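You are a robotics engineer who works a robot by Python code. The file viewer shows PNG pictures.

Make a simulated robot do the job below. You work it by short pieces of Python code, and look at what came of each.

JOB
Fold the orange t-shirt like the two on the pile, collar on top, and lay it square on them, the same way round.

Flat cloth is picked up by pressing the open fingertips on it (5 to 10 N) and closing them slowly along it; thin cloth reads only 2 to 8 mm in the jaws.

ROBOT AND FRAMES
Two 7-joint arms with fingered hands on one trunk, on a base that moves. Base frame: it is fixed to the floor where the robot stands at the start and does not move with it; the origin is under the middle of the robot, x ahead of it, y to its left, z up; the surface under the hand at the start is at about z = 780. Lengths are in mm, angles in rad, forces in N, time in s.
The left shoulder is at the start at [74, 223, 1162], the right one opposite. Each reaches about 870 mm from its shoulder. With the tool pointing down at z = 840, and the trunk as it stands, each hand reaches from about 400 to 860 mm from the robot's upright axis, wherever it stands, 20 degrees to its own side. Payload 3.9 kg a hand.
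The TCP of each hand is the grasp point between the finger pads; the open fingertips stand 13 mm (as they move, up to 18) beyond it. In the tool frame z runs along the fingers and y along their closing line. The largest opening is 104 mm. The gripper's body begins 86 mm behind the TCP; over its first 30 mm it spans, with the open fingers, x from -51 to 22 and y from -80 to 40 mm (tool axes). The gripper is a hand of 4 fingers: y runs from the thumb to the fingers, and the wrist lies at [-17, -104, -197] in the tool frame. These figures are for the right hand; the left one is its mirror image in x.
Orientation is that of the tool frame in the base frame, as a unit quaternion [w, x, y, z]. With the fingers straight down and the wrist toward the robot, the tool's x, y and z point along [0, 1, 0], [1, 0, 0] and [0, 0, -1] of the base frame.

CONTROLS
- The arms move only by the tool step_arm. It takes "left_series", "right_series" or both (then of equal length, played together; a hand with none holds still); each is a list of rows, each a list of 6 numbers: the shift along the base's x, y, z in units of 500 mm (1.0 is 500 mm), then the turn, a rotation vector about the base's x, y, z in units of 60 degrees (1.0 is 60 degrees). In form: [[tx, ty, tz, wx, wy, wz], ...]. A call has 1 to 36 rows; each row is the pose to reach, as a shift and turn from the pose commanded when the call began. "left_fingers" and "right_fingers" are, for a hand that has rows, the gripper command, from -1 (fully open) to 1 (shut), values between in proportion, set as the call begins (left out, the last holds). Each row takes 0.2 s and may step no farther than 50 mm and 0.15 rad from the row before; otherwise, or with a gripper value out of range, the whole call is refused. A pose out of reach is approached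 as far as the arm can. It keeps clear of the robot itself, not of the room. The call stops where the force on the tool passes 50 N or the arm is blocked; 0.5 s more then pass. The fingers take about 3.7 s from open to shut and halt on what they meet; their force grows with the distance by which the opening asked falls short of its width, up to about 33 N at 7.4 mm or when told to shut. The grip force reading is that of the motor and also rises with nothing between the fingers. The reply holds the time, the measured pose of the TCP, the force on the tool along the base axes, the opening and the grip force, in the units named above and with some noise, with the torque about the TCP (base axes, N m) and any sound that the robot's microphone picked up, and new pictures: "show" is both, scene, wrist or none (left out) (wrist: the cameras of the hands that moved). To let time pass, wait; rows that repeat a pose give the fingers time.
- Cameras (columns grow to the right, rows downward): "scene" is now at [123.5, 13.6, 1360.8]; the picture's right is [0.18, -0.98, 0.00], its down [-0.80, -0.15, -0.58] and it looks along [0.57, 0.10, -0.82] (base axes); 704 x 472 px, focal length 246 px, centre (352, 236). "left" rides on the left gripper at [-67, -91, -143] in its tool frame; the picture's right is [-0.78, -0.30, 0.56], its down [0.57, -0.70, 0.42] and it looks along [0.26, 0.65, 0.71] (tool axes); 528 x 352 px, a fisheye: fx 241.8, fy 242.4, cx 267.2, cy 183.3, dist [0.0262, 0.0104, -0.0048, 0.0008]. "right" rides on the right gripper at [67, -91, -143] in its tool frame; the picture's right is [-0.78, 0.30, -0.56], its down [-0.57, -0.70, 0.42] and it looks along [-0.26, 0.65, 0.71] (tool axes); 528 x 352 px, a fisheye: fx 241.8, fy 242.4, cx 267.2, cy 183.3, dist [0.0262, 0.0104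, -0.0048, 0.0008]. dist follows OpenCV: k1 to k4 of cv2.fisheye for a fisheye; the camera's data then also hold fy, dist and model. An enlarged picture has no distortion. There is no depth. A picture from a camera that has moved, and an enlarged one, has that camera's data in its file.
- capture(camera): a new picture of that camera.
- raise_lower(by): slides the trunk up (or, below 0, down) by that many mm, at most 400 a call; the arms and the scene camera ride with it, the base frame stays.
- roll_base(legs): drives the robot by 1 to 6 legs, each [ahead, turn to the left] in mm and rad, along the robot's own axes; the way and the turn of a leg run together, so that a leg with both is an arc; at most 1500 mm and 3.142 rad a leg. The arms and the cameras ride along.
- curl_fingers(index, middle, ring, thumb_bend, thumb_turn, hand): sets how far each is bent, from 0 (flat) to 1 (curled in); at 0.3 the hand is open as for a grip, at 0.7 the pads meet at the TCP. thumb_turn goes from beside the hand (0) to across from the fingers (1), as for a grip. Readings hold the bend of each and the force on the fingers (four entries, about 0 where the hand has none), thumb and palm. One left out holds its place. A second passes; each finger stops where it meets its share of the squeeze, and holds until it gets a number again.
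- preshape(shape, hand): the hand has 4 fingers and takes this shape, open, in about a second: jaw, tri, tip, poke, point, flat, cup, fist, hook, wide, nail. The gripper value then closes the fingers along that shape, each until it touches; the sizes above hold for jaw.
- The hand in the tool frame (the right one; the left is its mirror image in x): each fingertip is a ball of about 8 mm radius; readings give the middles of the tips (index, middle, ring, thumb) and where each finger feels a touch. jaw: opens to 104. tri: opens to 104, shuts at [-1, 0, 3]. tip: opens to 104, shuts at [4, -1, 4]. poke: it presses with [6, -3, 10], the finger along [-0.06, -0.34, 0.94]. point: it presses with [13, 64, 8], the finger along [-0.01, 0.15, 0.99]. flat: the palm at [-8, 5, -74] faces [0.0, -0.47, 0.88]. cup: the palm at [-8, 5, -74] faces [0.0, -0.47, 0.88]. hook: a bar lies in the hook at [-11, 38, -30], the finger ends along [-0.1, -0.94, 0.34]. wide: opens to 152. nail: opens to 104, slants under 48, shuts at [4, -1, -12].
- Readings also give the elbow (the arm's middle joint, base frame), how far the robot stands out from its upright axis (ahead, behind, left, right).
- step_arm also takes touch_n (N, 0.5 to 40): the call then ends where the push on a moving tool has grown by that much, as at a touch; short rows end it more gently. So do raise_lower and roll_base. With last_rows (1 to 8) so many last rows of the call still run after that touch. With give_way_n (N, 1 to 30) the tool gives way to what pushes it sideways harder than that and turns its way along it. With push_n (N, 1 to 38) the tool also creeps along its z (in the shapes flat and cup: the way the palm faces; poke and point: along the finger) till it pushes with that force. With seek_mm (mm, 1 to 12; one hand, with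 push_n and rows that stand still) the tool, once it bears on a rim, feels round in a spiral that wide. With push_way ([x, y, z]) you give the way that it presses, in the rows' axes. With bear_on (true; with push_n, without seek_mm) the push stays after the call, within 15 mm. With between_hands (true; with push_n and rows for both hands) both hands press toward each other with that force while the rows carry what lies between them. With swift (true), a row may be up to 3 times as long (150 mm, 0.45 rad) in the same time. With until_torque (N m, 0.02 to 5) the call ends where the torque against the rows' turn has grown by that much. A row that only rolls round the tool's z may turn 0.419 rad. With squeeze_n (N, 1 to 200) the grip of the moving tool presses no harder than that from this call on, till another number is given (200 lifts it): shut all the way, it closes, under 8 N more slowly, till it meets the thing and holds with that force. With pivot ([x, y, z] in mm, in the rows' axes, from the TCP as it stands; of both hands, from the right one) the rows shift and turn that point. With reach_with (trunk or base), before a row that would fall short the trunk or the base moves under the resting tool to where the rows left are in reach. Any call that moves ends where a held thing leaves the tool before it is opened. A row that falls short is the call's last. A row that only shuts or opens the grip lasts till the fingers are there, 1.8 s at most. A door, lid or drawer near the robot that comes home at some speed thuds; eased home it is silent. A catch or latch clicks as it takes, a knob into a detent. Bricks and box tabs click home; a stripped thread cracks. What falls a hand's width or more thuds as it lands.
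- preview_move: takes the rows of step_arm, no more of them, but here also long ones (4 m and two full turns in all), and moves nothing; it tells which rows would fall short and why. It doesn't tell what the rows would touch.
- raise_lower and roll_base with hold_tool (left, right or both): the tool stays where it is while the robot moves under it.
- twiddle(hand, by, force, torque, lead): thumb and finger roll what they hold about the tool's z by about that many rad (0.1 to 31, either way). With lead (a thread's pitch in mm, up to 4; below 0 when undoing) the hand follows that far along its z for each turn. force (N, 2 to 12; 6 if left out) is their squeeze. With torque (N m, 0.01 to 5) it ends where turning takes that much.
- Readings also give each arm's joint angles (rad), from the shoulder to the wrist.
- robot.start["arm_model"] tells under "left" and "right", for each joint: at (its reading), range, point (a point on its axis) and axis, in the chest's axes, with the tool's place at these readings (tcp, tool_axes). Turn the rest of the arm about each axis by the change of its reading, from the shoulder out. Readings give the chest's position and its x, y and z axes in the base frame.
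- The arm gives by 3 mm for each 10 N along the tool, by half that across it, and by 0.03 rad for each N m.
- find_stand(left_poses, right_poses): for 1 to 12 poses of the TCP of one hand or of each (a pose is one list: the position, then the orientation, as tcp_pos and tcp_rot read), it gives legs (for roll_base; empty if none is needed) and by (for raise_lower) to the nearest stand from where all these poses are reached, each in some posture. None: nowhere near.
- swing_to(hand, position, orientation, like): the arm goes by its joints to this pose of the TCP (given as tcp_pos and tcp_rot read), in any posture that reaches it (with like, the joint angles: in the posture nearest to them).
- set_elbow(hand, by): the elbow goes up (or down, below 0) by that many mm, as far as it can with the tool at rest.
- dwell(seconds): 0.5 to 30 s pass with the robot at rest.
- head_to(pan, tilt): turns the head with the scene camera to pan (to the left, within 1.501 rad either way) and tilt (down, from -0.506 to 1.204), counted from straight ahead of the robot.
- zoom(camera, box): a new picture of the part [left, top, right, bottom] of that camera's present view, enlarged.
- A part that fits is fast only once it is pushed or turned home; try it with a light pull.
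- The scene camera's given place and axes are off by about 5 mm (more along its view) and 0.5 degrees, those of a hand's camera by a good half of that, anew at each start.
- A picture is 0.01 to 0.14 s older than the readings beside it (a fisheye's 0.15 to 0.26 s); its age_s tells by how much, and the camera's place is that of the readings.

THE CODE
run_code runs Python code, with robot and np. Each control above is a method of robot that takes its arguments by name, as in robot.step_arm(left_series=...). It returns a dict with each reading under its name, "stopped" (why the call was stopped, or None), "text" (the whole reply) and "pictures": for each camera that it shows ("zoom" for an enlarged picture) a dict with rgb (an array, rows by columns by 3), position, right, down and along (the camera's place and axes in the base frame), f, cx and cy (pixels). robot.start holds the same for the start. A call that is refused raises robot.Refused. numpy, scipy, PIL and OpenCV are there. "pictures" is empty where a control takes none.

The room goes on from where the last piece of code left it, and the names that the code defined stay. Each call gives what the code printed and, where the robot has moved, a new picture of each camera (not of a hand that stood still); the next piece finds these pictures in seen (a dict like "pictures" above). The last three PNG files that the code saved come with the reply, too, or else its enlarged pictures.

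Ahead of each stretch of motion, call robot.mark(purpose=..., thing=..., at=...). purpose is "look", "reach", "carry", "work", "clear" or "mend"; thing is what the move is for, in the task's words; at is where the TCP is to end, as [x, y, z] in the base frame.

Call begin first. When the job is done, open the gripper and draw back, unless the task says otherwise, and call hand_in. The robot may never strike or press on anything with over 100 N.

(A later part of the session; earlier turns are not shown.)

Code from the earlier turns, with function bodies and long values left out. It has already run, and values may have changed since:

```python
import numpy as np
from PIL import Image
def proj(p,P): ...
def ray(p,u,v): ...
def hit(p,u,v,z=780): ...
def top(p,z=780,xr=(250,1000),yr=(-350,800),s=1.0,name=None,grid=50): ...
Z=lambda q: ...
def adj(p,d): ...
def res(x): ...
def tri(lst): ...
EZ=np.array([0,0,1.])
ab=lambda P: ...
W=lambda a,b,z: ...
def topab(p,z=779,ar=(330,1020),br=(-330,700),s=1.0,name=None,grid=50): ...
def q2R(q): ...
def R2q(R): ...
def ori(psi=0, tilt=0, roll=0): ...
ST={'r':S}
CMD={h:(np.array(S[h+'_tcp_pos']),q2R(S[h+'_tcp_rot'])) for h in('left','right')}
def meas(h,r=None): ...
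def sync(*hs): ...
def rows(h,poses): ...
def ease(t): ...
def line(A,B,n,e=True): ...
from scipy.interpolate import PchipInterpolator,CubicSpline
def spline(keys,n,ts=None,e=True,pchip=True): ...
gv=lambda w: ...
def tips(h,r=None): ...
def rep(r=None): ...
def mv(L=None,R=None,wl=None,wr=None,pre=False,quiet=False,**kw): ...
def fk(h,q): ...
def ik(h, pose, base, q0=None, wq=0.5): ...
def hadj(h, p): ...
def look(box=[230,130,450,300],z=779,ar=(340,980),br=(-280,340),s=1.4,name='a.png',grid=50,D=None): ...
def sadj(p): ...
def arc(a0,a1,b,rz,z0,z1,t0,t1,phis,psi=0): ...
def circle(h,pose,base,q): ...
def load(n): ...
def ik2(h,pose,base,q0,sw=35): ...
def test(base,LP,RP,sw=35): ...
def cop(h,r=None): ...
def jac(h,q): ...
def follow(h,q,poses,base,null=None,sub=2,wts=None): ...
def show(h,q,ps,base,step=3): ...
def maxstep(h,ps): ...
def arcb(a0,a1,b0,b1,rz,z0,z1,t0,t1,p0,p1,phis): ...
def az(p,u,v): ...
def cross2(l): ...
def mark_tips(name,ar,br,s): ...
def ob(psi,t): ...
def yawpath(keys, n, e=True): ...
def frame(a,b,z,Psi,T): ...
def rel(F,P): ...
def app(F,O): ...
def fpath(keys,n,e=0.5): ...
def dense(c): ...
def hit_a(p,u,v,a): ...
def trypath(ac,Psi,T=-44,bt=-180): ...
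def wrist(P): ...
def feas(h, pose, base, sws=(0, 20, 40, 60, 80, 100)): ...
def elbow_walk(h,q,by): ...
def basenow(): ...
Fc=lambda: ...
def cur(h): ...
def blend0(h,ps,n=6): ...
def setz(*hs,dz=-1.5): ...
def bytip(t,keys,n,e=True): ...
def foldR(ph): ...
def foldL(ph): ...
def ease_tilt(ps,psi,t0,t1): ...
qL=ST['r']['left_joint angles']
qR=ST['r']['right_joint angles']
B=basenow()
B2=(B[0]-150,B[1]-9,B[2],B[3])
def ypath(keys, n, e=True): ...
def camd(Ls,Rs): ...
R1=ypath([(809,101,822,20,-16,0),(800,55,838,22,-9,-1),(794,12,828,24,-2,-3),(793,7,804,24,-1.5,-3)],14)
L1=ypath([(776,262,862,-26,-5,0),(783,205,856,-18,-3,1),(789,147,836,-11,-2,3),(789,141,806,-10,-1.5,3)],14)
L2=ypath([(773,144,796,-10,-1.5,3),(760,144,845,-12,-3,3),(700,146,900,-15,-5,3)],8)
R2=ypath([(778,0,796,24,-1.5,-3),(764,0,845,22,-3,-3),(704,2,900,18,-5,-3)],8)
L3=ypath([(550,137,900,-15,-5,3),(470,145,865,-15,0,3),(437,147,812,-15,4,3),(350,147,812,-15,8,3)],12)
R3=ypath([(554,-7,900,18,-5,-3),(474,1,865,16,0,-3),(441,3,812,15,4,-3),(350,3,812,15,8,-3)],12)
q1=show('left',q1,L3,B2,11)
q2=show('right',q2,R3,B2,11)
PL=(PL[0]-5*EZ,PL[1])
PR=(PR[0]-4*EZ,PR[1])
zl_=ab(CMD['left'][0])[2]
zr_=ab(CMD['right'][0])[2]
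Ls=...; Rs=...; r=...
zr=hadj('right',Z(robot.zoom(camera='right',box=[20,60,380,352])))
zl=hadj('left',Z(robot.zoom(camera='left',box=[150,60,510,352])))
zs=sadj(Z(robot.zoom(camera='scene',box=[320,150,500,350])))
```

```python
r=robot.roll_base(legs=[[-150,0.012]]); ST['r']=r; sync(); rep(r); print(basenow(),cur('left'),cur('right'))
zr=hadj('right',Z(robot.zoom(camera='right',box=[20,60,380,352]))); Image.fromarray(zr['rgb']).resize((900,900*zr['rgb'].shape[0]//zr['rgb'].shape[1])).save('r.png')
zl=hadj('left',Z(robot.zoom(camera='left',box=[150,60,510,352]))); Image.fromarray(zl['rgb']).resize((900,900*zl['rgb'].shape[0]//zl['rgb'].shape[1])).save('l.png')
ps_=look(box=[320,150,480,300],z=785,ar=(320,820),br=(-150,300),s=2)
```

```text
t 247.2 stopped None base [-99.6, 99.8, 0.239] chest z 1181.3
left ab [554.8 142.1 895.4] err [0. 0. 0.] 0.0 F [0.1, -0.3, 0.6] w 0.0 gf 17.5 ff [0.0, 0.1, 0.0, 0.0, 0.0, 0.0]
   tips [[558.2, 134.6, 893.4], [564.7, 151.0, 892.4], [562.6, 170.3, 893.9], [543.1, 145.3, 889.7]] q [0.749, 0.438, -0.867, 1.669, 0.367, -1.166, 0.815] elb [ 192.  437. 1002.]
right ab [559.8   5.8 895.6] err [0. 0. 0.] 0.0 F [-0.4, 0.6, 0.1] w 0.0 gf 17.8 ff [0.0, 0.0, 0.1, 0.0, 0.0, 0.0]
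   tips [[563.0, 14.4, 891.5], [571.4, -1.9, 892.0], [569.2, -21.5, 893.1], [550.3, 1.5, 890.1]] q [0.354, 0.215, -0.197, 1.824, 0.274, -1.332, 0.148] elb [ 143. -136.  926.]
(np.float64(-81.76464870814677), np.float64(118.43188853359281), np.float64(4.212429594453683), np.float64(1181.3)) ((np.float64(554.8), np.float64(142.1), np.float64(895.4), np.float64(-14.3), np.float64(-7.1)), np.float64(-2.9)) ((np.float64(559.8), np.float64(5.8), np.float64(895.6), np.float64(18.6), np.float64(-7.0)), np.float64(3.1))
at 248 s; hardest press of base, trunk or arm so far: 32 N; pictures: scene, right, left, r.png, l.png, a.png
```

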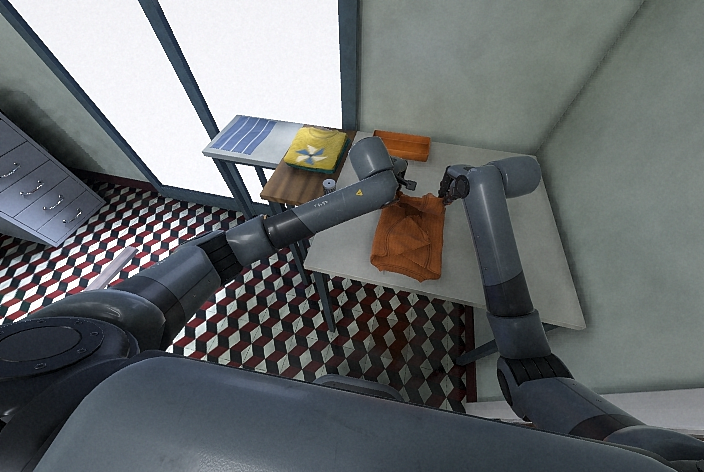

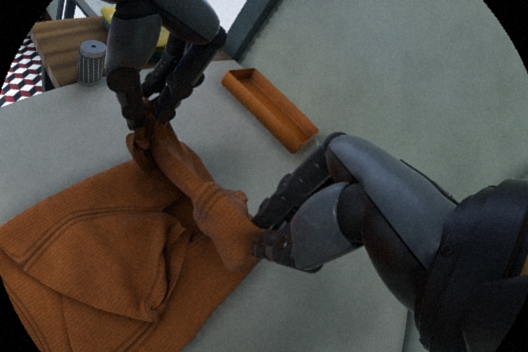

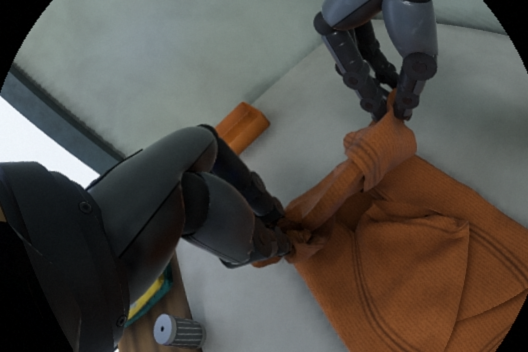

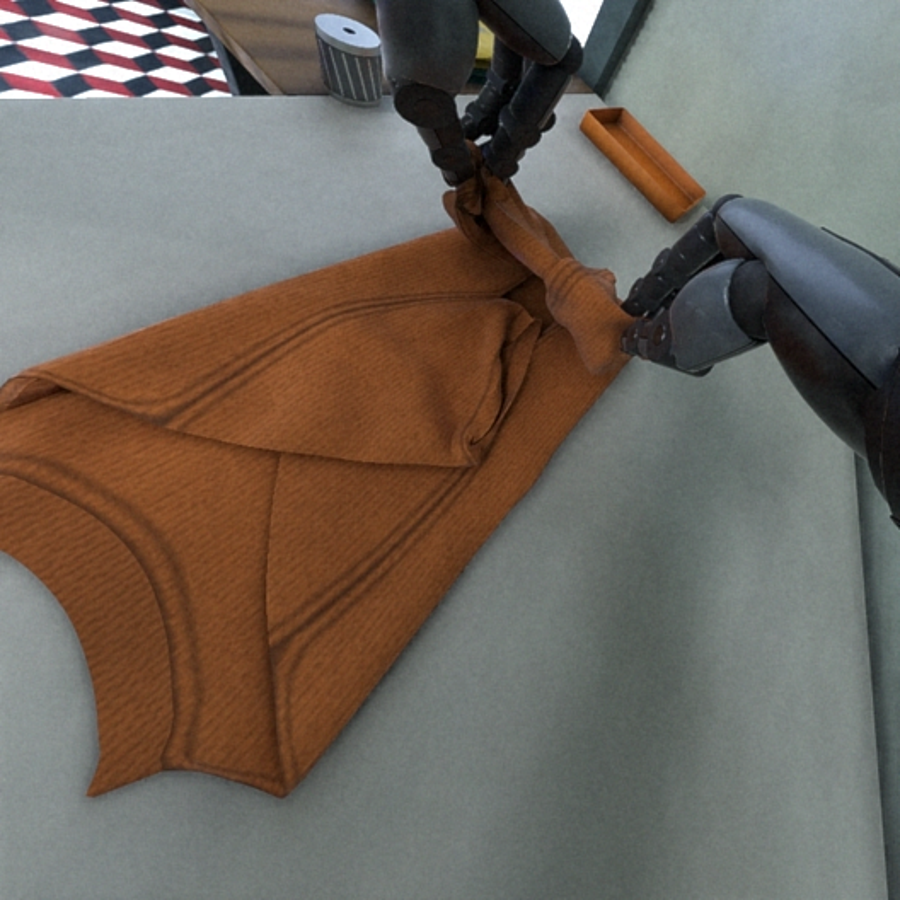

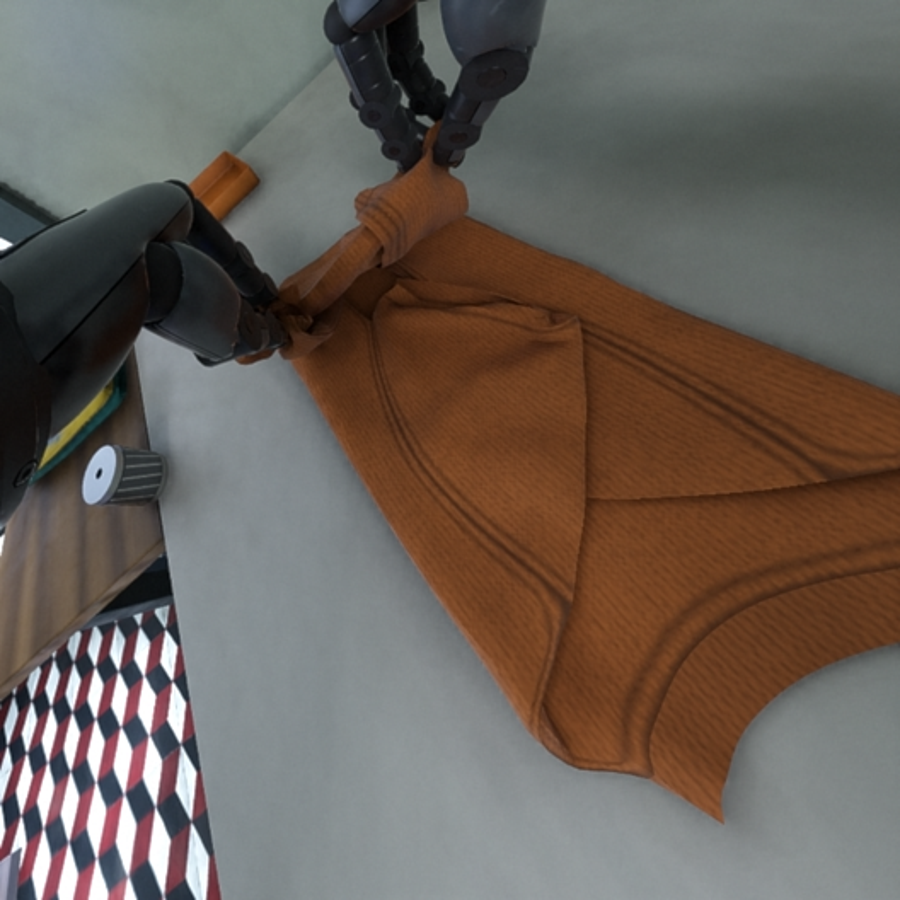

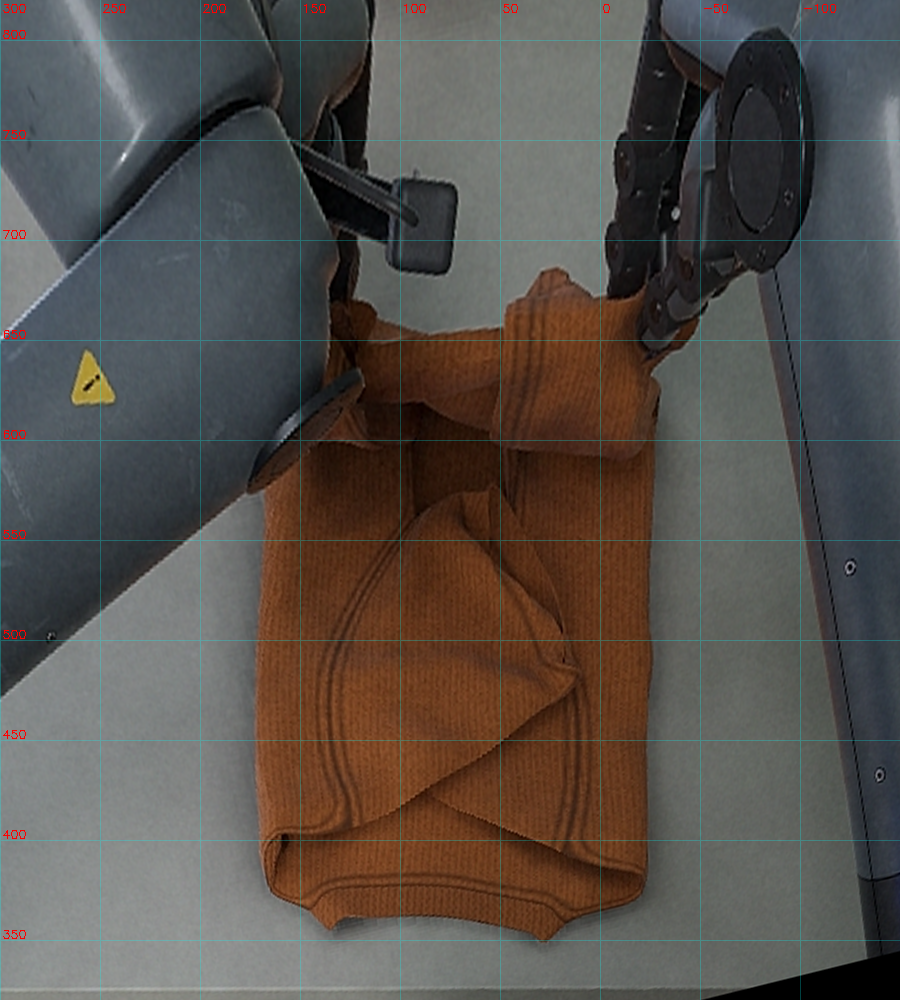

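```python
Ls=ypath([(554.8,142.1,895.4,-14.3,-7,3),(495,144,881,-15,-11,3),(452,146,842,-15,-14,3),(438,146,816,-15,-14,3)],11)
Rs=ypath([(559.8,5.8,895.6,18.6,-7,-3),(499,7,881,17,-11,-3),(456,8,842,16,-14,-3),(442,8,816,16,-14,-3)],11)
q1=show('left',ST['r']['left_joint angles'],Ls,basenow(),10); q2=show('right',ST['r']['right_joint angles'],Rs,basenow(),10); print(camd(Ls,Rs))
r=mv(Ls,Rs)
zr=hadj('right',Z(robot.zoom(camera='right',box=[20,60,380,352]))); Image.fromarray(zr['rgb']).resize((900,900*zr['rgb'].shape[0]//zr['rgb'].shape[1])).save('r.png')
zl=hadj('left',Z(robot.zoom(camera='left',box=[150,60,510,352]))); Image.fromarray(zl['rgb']).resize((900,900*zl['rgb'].shape[0]//zl['rgb'].shape[1])).save('l.png')
ps_=look(box=[320,150,480,300],z=790,ar=(320,720),br=(-150,300),s=2); mark_tips('a.png',(320,720),(-150,300),2)
```

```text
l 0 [546. 142. 895.] [ 0.73  0.45 -0.87  1.71  0.35 -1.17  0.82] elb [185. 440. 998.] wr [ 428.  201. 1075.] 0.0
  l 10 [438. 146. 816.] [ 0.35  0.55 -1.    1.95 -0.09 -1.02  1.  ] elb [ 82. 478. 945.] wr [301. 211. 980.] 0.0
  l 10 [438. 146. 816.] [ 0.35  0.55 -1.    1.95 -0.09 -1.02  1.  ] elb [ 82. 478. 945.] wr [301. 211. 980.] 0.0
  min elbow b 440 max err 0.0 min j2 0.45 min j6 -1.17
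  r 0 [551.   6. 895.] [ 0.32  0.21 -0.21  1.86  0.25 -1.33  0.16] elb [ 133. -137.  922.] wr [ 437.  -60. 1075.] 0.0
  r 10 [442.   8. 816.] [-0.18  0.17 -0.35  2.12  0.01 -1.01  0.18] elb [ -21. -139.  895.] wr [307. -59. 980.] 0.0
  r 10 [442.   8. 816.] [-0.18  0.17 -0.35  2.12  0.01 -1.01  0.18] elb [ -21. -139.  895.] wr [307. -59. 980.] 0.0
  min elbow b -140 max err 0.0 min j2 0.17 min j6 -1.33
[84, 85, 86, 87, 88, 88, 89, 90, 90, 90, 90]
t 250.2 stopped None base [-99.5, 99.8, 0.238] chest z 1181.6
left ab [438.9 145.8 815.9] err [ 0.9 -0.2 -0.1] 0.2 F [0.3, -0.6, 0.9] w 0.0 gf 17.9 ff [0.0, 0.0, 0.1, 0.1, 0.1, 0.0]
   tips [[442.5, 138.2, 814.5], [449.2, 154.5, 813.8], [447.1, 173.9, 814.4], [428.0, 148.9, 808.8]] q [0.347, 0.548, -1.002, 1.953, -0.101, -1.023, 1.002] elb [ 83. 477. 945.]
right ab [443.2   8.2 815.2] err [ 1.2  0.2 -0.8] 0.3 F [-0.1, 0.7, 0.4] w 0.0 gf 18.0 ff [0.0, 0.0, 0.1, 0.0, 0.0, 0.0]
   tips [[447.1, 16.8, 811.9], [454.8, 0.9, 811.9], [451.6, -19.3, 812.8], [434.1, 4.6, 808.5]] q [-0.169, 0.237, -0.38, 2.121, 0.024, -0.997, 0.243] elb [ -14. -158.  898.]
at 250 s; hardest press of base, trunk or arm so far: 32 N; pictures: scene, right, left, r.png, l.png, a.png
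```

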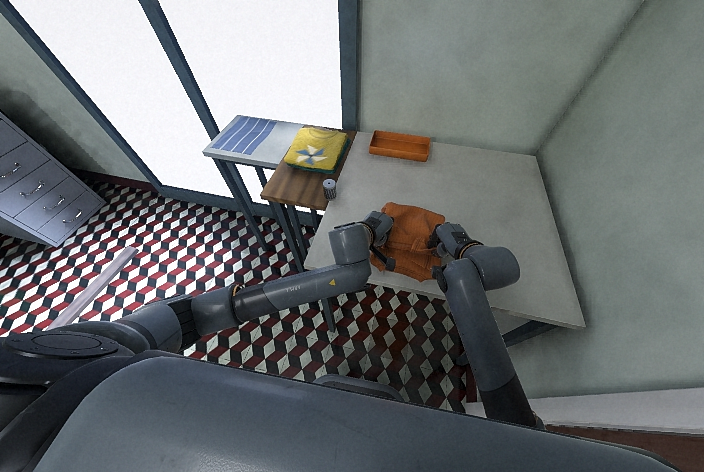

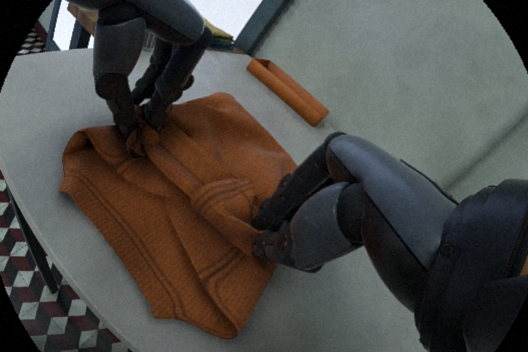

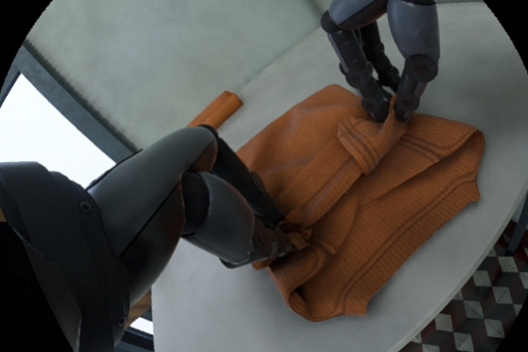

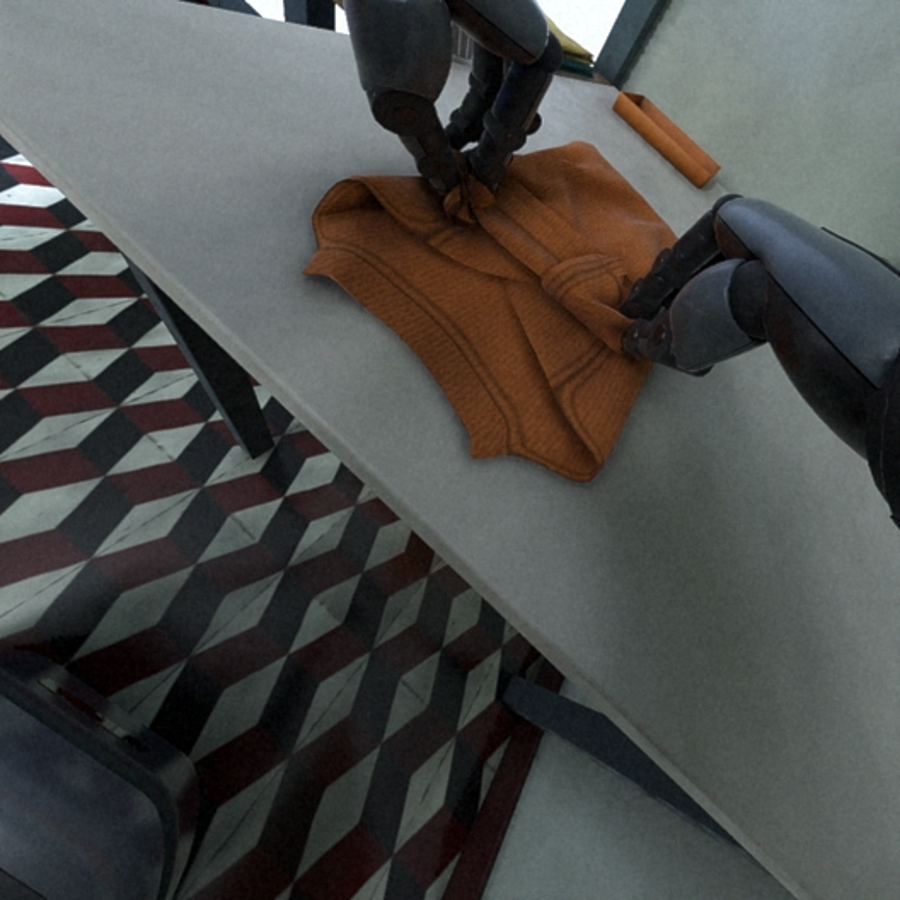

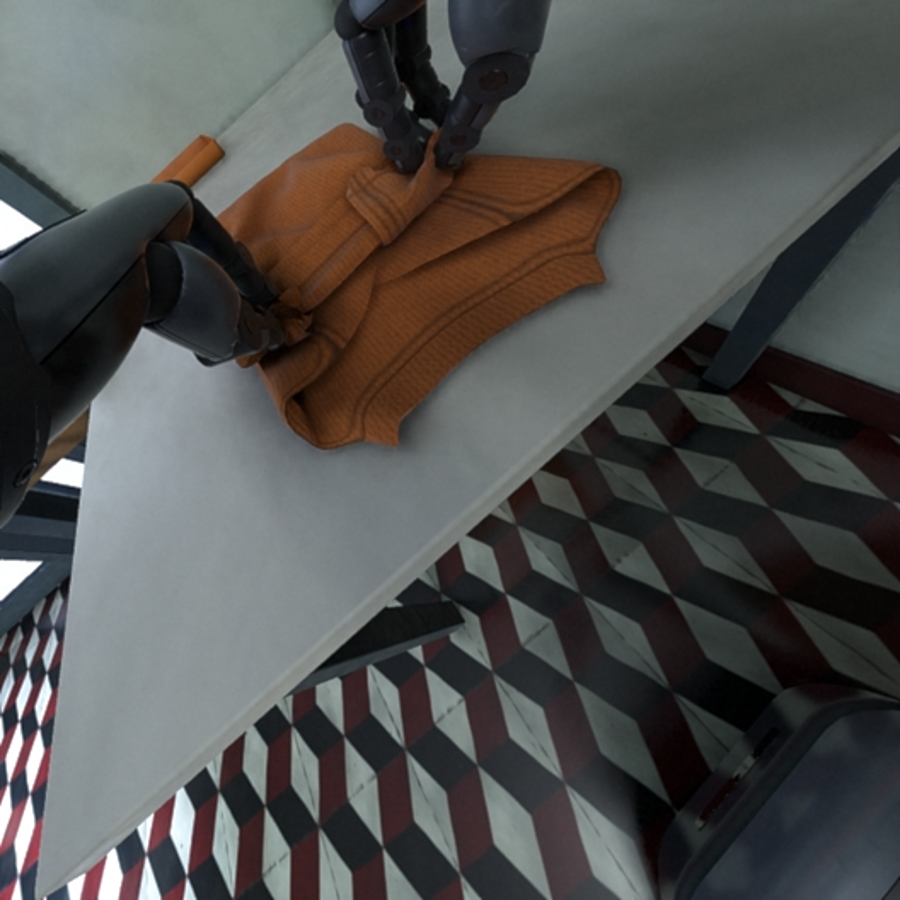

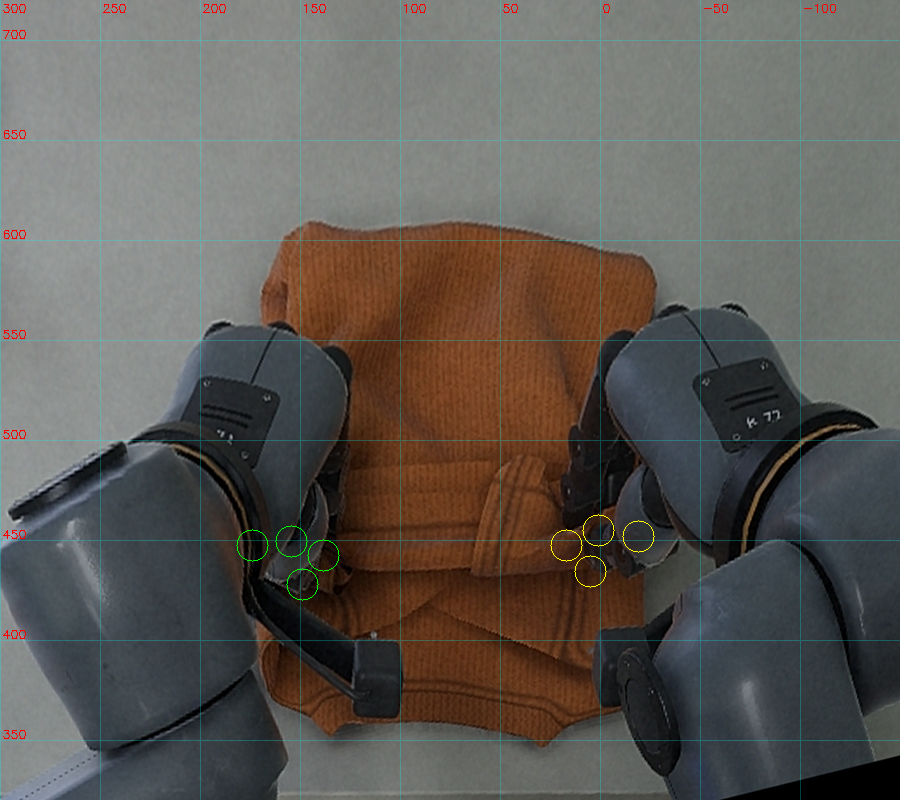

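```python
robot.mark(purpose='work',thing='orange t-shirt hem',at=W(345,146,812).round().tolist())
Ls=ypath([(438,146,816,-15,-14,3),(441,144,814,-15,-3,2),(441,143,813,-15,6,1)],6); Rs=ypath([(442,8,816,16,-14,-3),(445,10,814,16,-3,-2),(445,11,813,16,6,-1)],6)
Ls+=ypath([(441,143,813,-15,6,1),(390,143,812,-15,7,1),(345,143,812,-15,7,1)],11); Rs+=ypath([(445,11,813,16,6,-1),(393,11,812,16,7,-1),(347,11,812,16,7,-1)],11)
q1=show('left',ST['r']['left_joint angles'],Ls,basenow(),16); q2=show('right',ST['r']['right_joint angles'],Rs,basenow(),16); print(camd(Ls,Rs))
r=mv(Ls,Rs,wl=42,wr=42)
zr=hadj('right',Z(robot.zoom(camera='right',box=[20,60,380,352]))); Image.fromarray(zr['rgb']).resize((900,900*zr['rgb'].shape[0]//zr['rgb'].shape[1])).save('r.png')
zl=hadj('left',Z(robot.zoom(camera='left',box=[150,60,510,352]))); Image.fromarray(zl['rgb']).resize((900,900*zl['rgb'].shape[0]//zl['rgb'].shape[1])).save('l.png')
ps_=look(box=[320,150,480,310],z=795,ar=(300,700),br=(-150,300),s=2); mark_tips('a.png',(300,700),(-150,300),2)
```

```text
l 0 [439. 146. 816.] [ 0.37  0.55 -1.    1.95 -0.04 -1.06  0.98] elb [ 91. 475. 947.] wr [309. 208. 986.] 0.0
  l 16 [345. 143. 812.] [ 0.39  0.54 -1.05  2.14  0.19 -1.46  0.96] elb [ 94. 473. 948.] wr [ 273.  183. 1019.] 0.0
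  l 16 [345. 143. 812.] [ 0.39  0.54 -1.05  2.14  0.19 -1.46  0.96] elb [ 94. 473. 948.] wr [ 273.  183. 1019.] 0.0
  min elbow b 449 max err 0.0 min j2 0.46 min j6 -1.46
  r 0 [443.   8. 816.] [-0.14  0.23 -0.38  2.12  0.03 -1.05  0.25] elb [  -7. -157.  897.] wr [314. -56. 986.] 0.0
  r 16 [347.  11. 812.] [-0.19  0.25 -0.49  2.28 -0.   -1.49  0.31] elb [ -24. -159.  899.] wr [ 276.  -30. 1020.] 0.0
  r 16 [347.  11. 812.] [-0.19  0.25 -0.49  2.28 -0.   -1.49  0.31] elb [ -24. -159.  899.] wr [ 276.  -30. 1020.] 0.0
  min elbow b -159 max err 0.0 min j2 0.22 min j6 -1.5
[85, 78, 70, 61, 54, 48, 48, 48, 47, 47, 47, 47, 47, 47, 47, 47, 47]
t 254.1 stopped None base [-99.5, 99.8, 0.238] chest z 1181.2
left ab [346.5 143.1 811.7] err [ 1.5  0.1 -0.3] 0.3 F [0.6, 0.8, 2.5] w 41.3 gf 0.1 ff [0.1, 0.0, 0.0, 0.0, 0.0, 0.0]
   tips [[371.6, 128.0, 804.2], [376.9, 145.9, 804.0], [382.8, 166.7, 807.9], [317.4, 150.7, 812.8]] q [0.386, 0.539, -1.052, 2.135, 0.185, -1.463, 0.958] elb [ 94. 473. 947.]
right ab [348.3  11.  811.1] err [ 1.3 -0.  -0.9] 0.1 F [0.3, -0.3, 0.9] w 42.5 gf 0.1 ff [0.0, 0.0, 0.1, 0.0, 0.0, 0.1]
   tips [[372.5, 27.0, 804.2], [378.9, 8.5, 803.7], [384.9, -11.8, 807.4], [319.3, 2.5, 811.7]] q [-0.19, 0.255, -0.489, 2.278, 0.002, -1.485, 0.311] elb [ -23. -160.  899.]
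at 254 s; hardest press of base, trunk or arm so far: 32 N; pictures: scene, right, left, r.png, l.png, a.png
```

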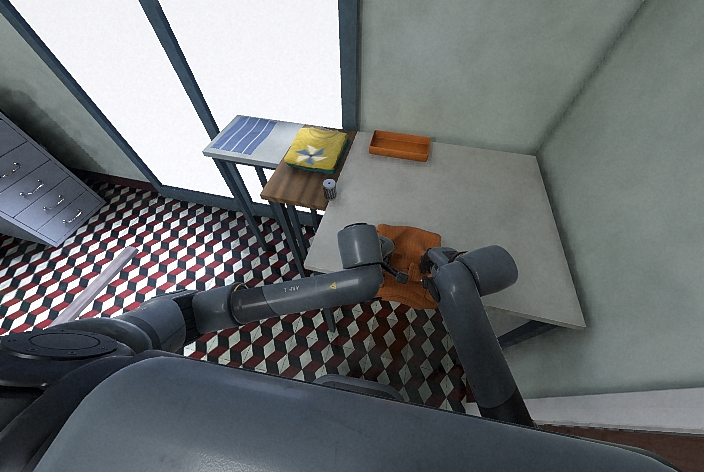

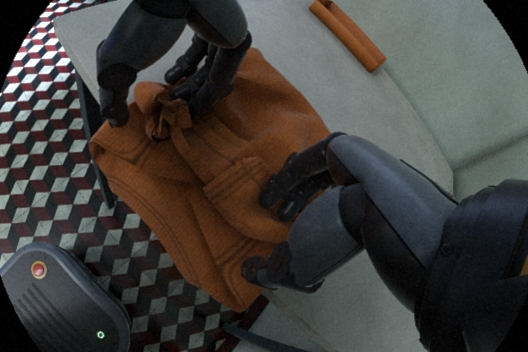

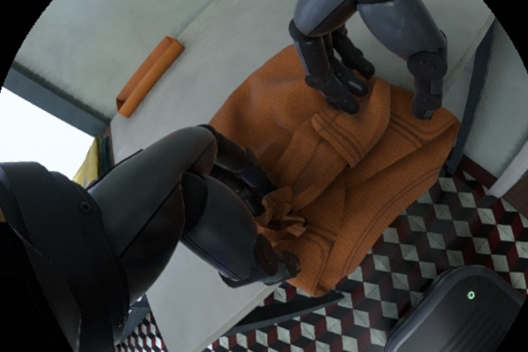

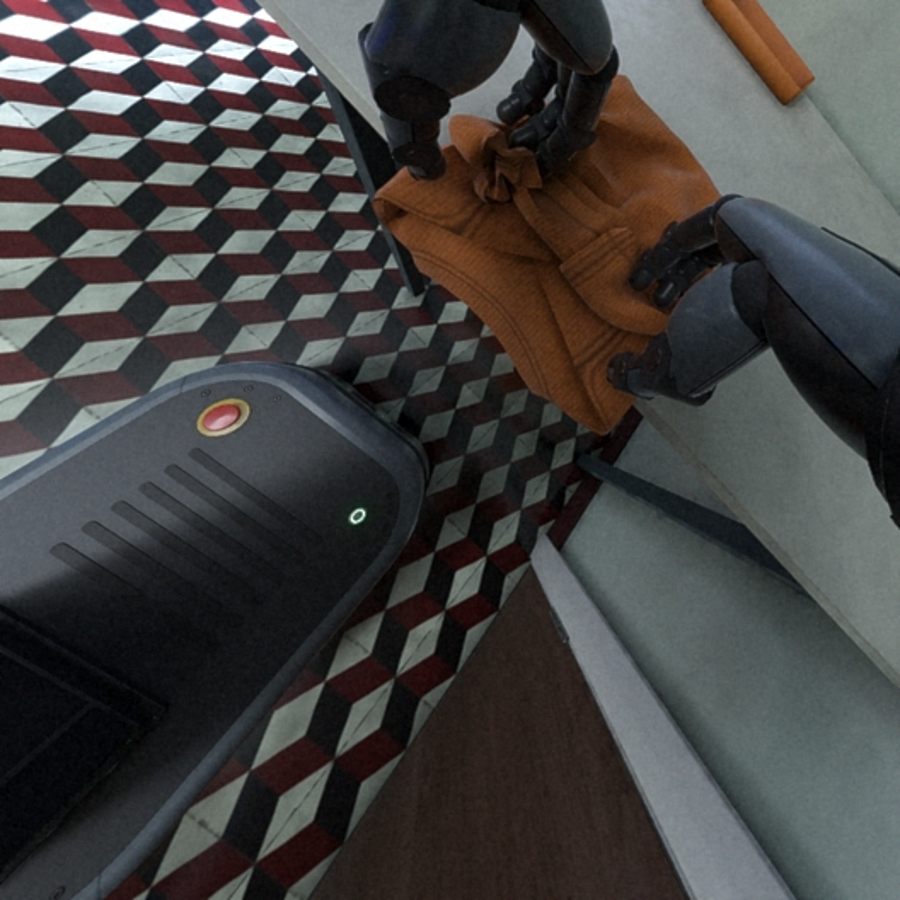

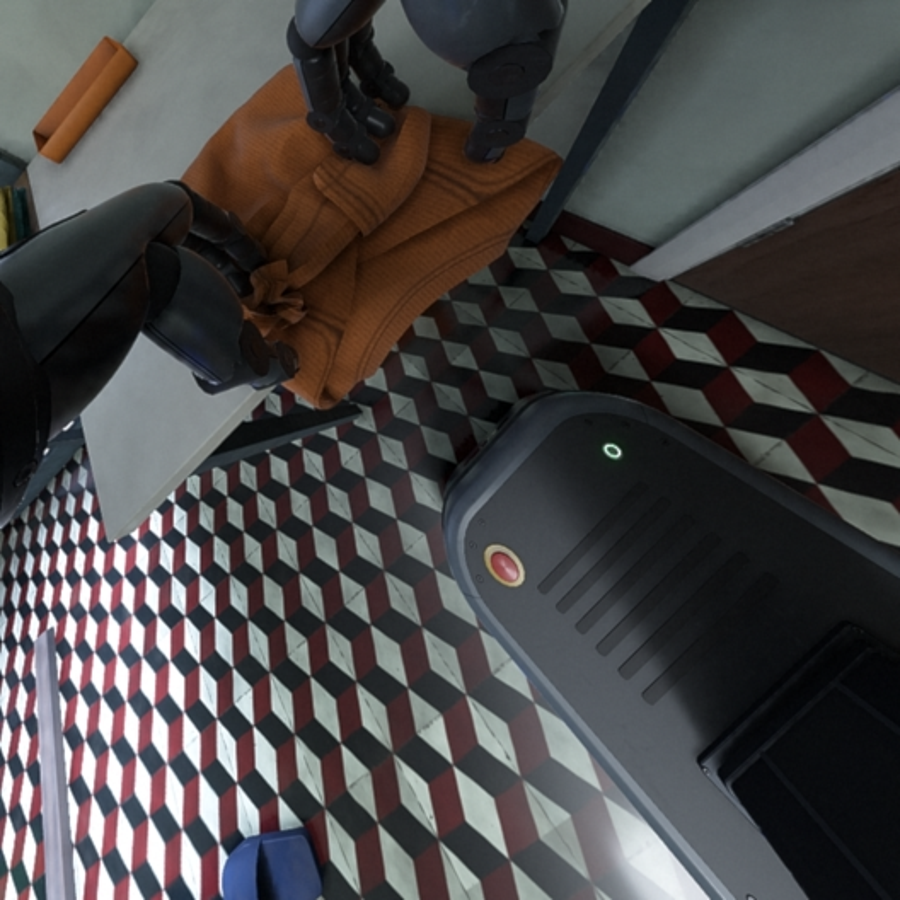

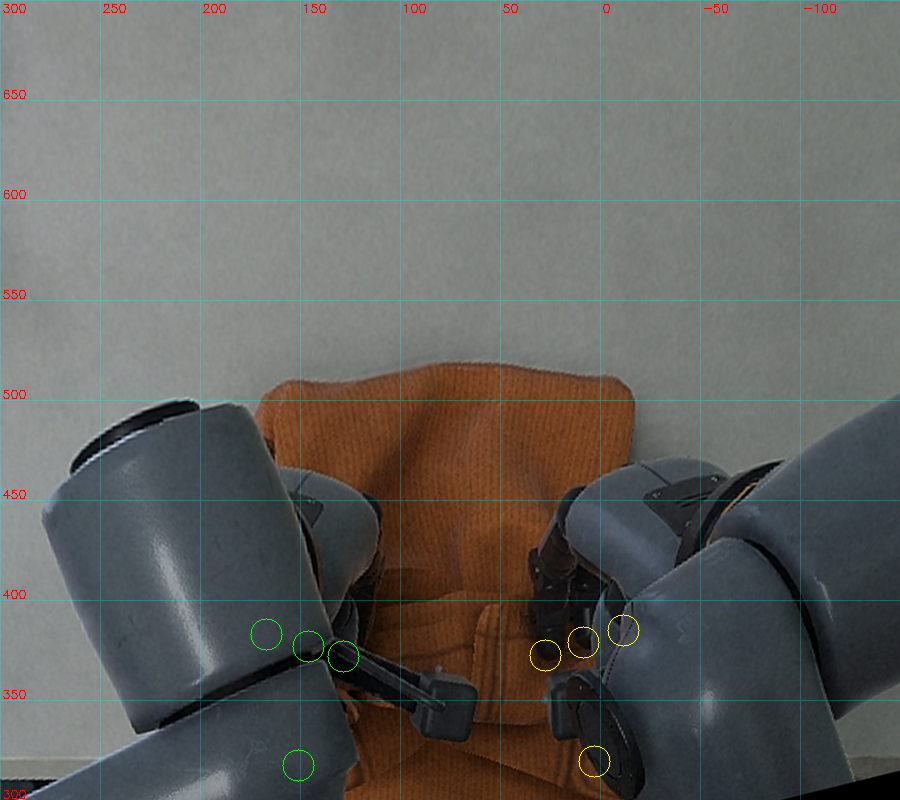

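```python
zr=hadj('right',Z(robot.zoom(camera='right',box=[110,50,300,240]))); Image.fromarray(zr['rgb']).resize((1000,1000*zr['rgb'].shape[0]//zr['rgb'].shape[1])).save('r.png')
zl=hadj('left',Z(robot.zoom(camera='left',box=[220,70,460,310]))); Image.fromarray(zl['rgb']).resize((1000,1000*zl['rgb'].shape[0]//zl['rgb'].shape[1])).save('l.png')
ps_=look(box=[350,200,480,330],z=790,ar=(230,560),br=(-80,230),s=3,grid=20); mark_tips('a.png',(230,560),(-80,230),3)
```

```text
at 254 s; hardest press of base, trunk or arm so far: 32 N; pictures: r.png, l.png, a.png
```

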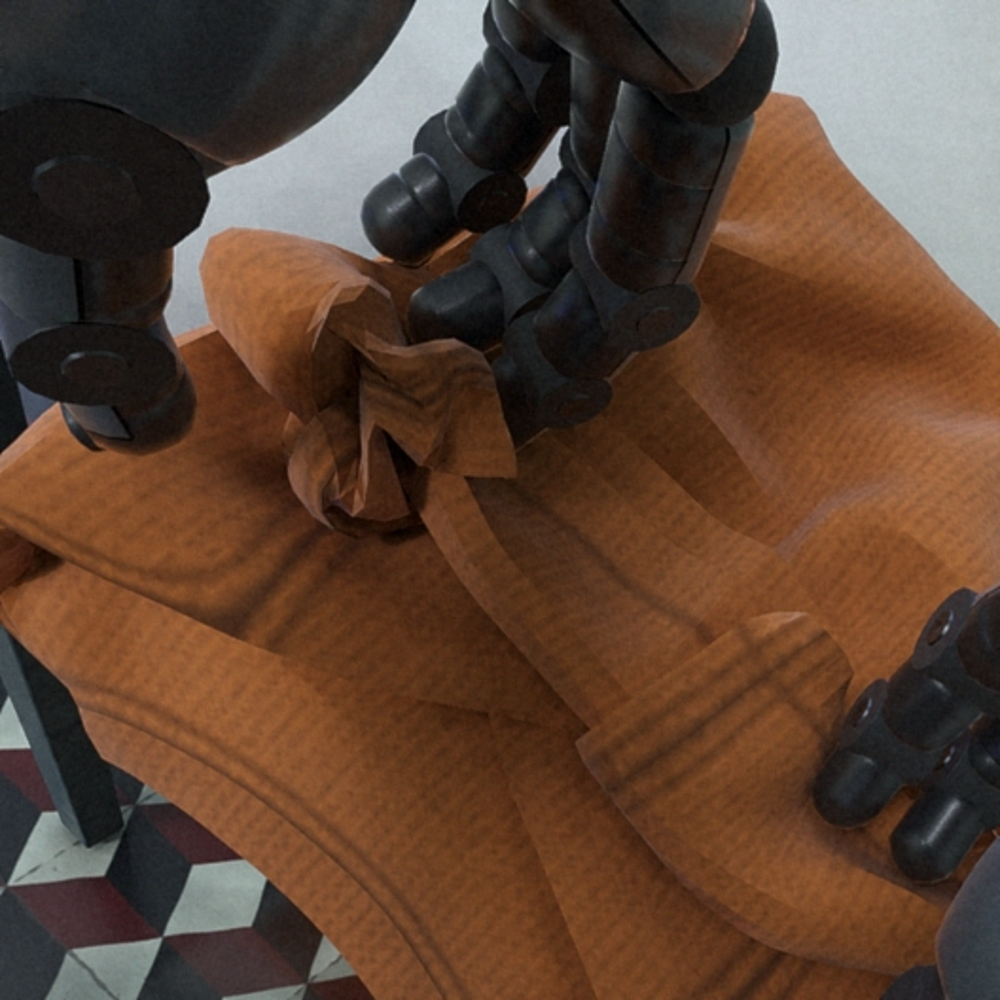

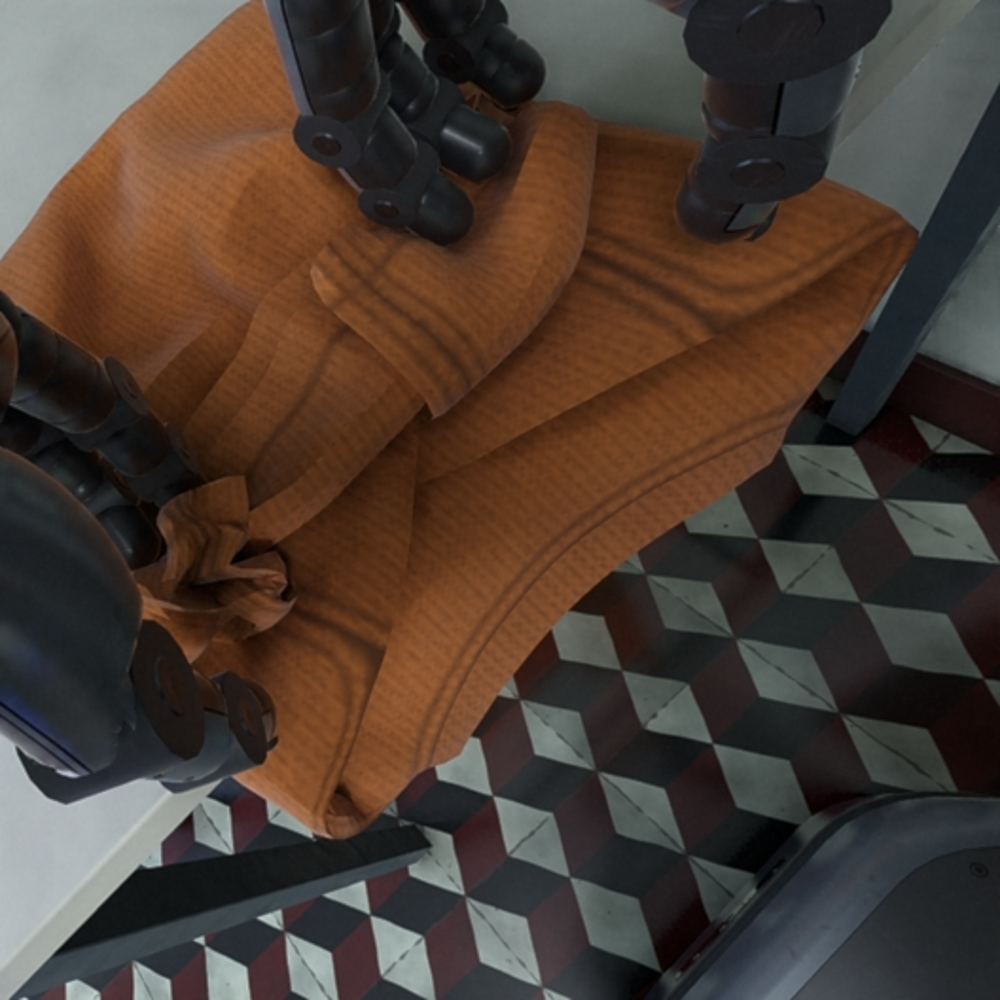

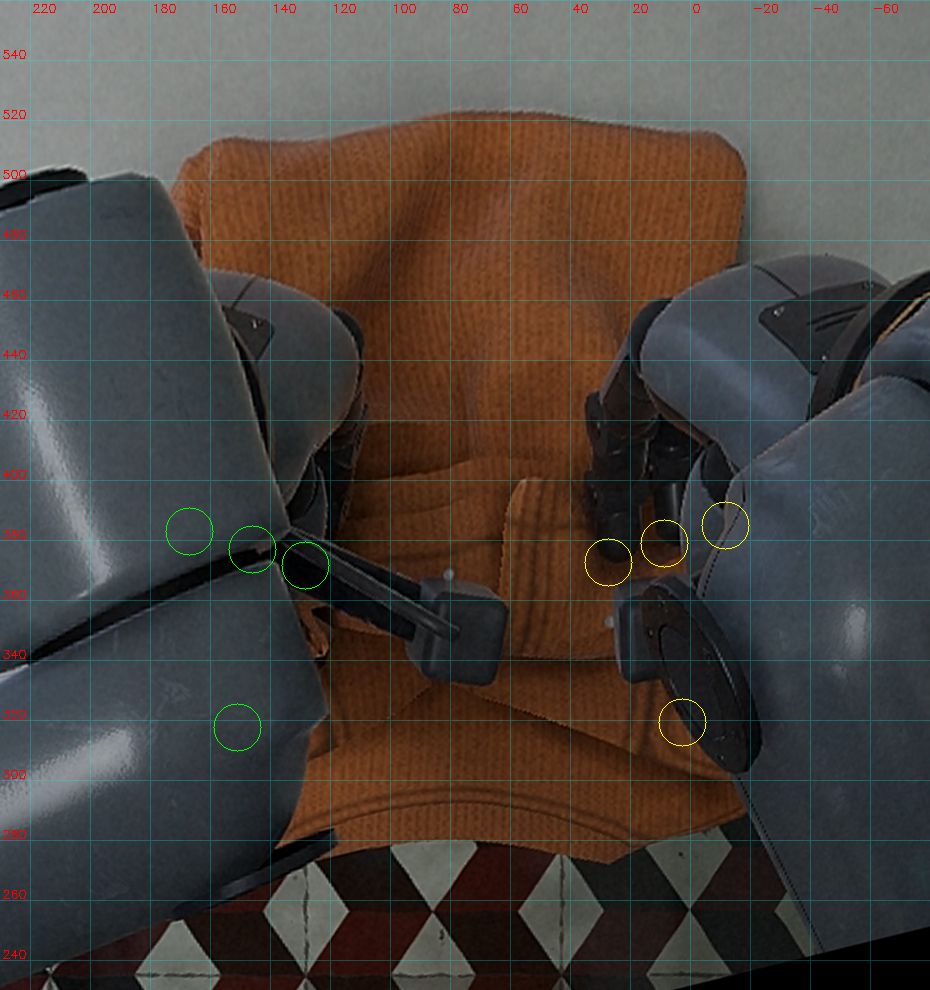

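```python
robot.mark(purpose='mend',thing='orange t-shirt hem',at=W(424,124,806).round().tolist())
Ls=ypath([(345,143,812,-15,7,1),(349,143,836,-18,5,2),(405,130,842,-25,2,3),(424,124,830,-26,1.5,3),(424,124,814,-26,1.5,3)],14)
Rs=ypath([(347,11,812,16,7,-1),(351,11,836,19,5,-2),(406,19,842,25,2,-3),(425,23,830,26,1.5,-3),(425,23,814,26,1.5,-3)],14)
print(camd(Ls,Rs))
r=mv(Ls[:5],Rs[:5],quiet=True); print(r['stopped'])
zr=hadj('right',Z(robot.zoom(camera='right',box=[60,50,330,320]))); Image.fromarray(zr['rgb']).resize((900,900)).save('r.png')
zl=hadj('left',Z(robot.zoom(camera='left',box=[200,70,470,340]))); Image.fromarray(zl['rgb']).resize((900,900)).save('l.png')
topab(zl,z=797,ar=(250,520),br=(-60,210),s=3,name='a.png',grid=20); rep()
```

```text
[50, 54, 59, 64, 69, 72, 75, 76, 77, 76, 73, 71, 71, 71]
None
t 255.7 stopped None base [-99.5, 99.8, 0.238] chest z 1181.2
left ab [354.8 142.4 836.7] err [ 1.5 -0.  -1.1] 0.3 F [-0.6, 0.6, 0.5] w 41.5 gf 0.0 ff [0.1, 0.1, 0.1, 0.1, 0.0, 0.0]
   tips [[379.0, 125.4, 830.4], [385.6, 142.9, 829.8], [392.8, 163.4, 833.4], [326.3, 152.1, 836.6]] q [0.405, 0.567, -1.007, 2.183, 0.246, -1.435, 0.89] elb [ 99. 480. 954.]
right ab [356.8  11.1 837.2] err [ 1.9 -0.2 -0.5] 0.3 F [-0.1, -0.4, 0.2] w 42.0 gf 0.2 ff [0.1, 0.1, 0.0, 0.0, 0.0, 0.0]
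   tips [[380.6, 29.5, 831.2], [387.7, 10.8, 830.7], [394.8, -9.2, 833.9], [328.3, 0.9, 836.5]] q [-0.159, 0.265, -0.443, 2.33, 0.089, -1.508, 0.251] elb [ -12. -164.  899.]
at 256 s; hardest press of base, trunk or arm so far: 32 N; pictures: scene, right, left, r.png, l.png, a.png
```

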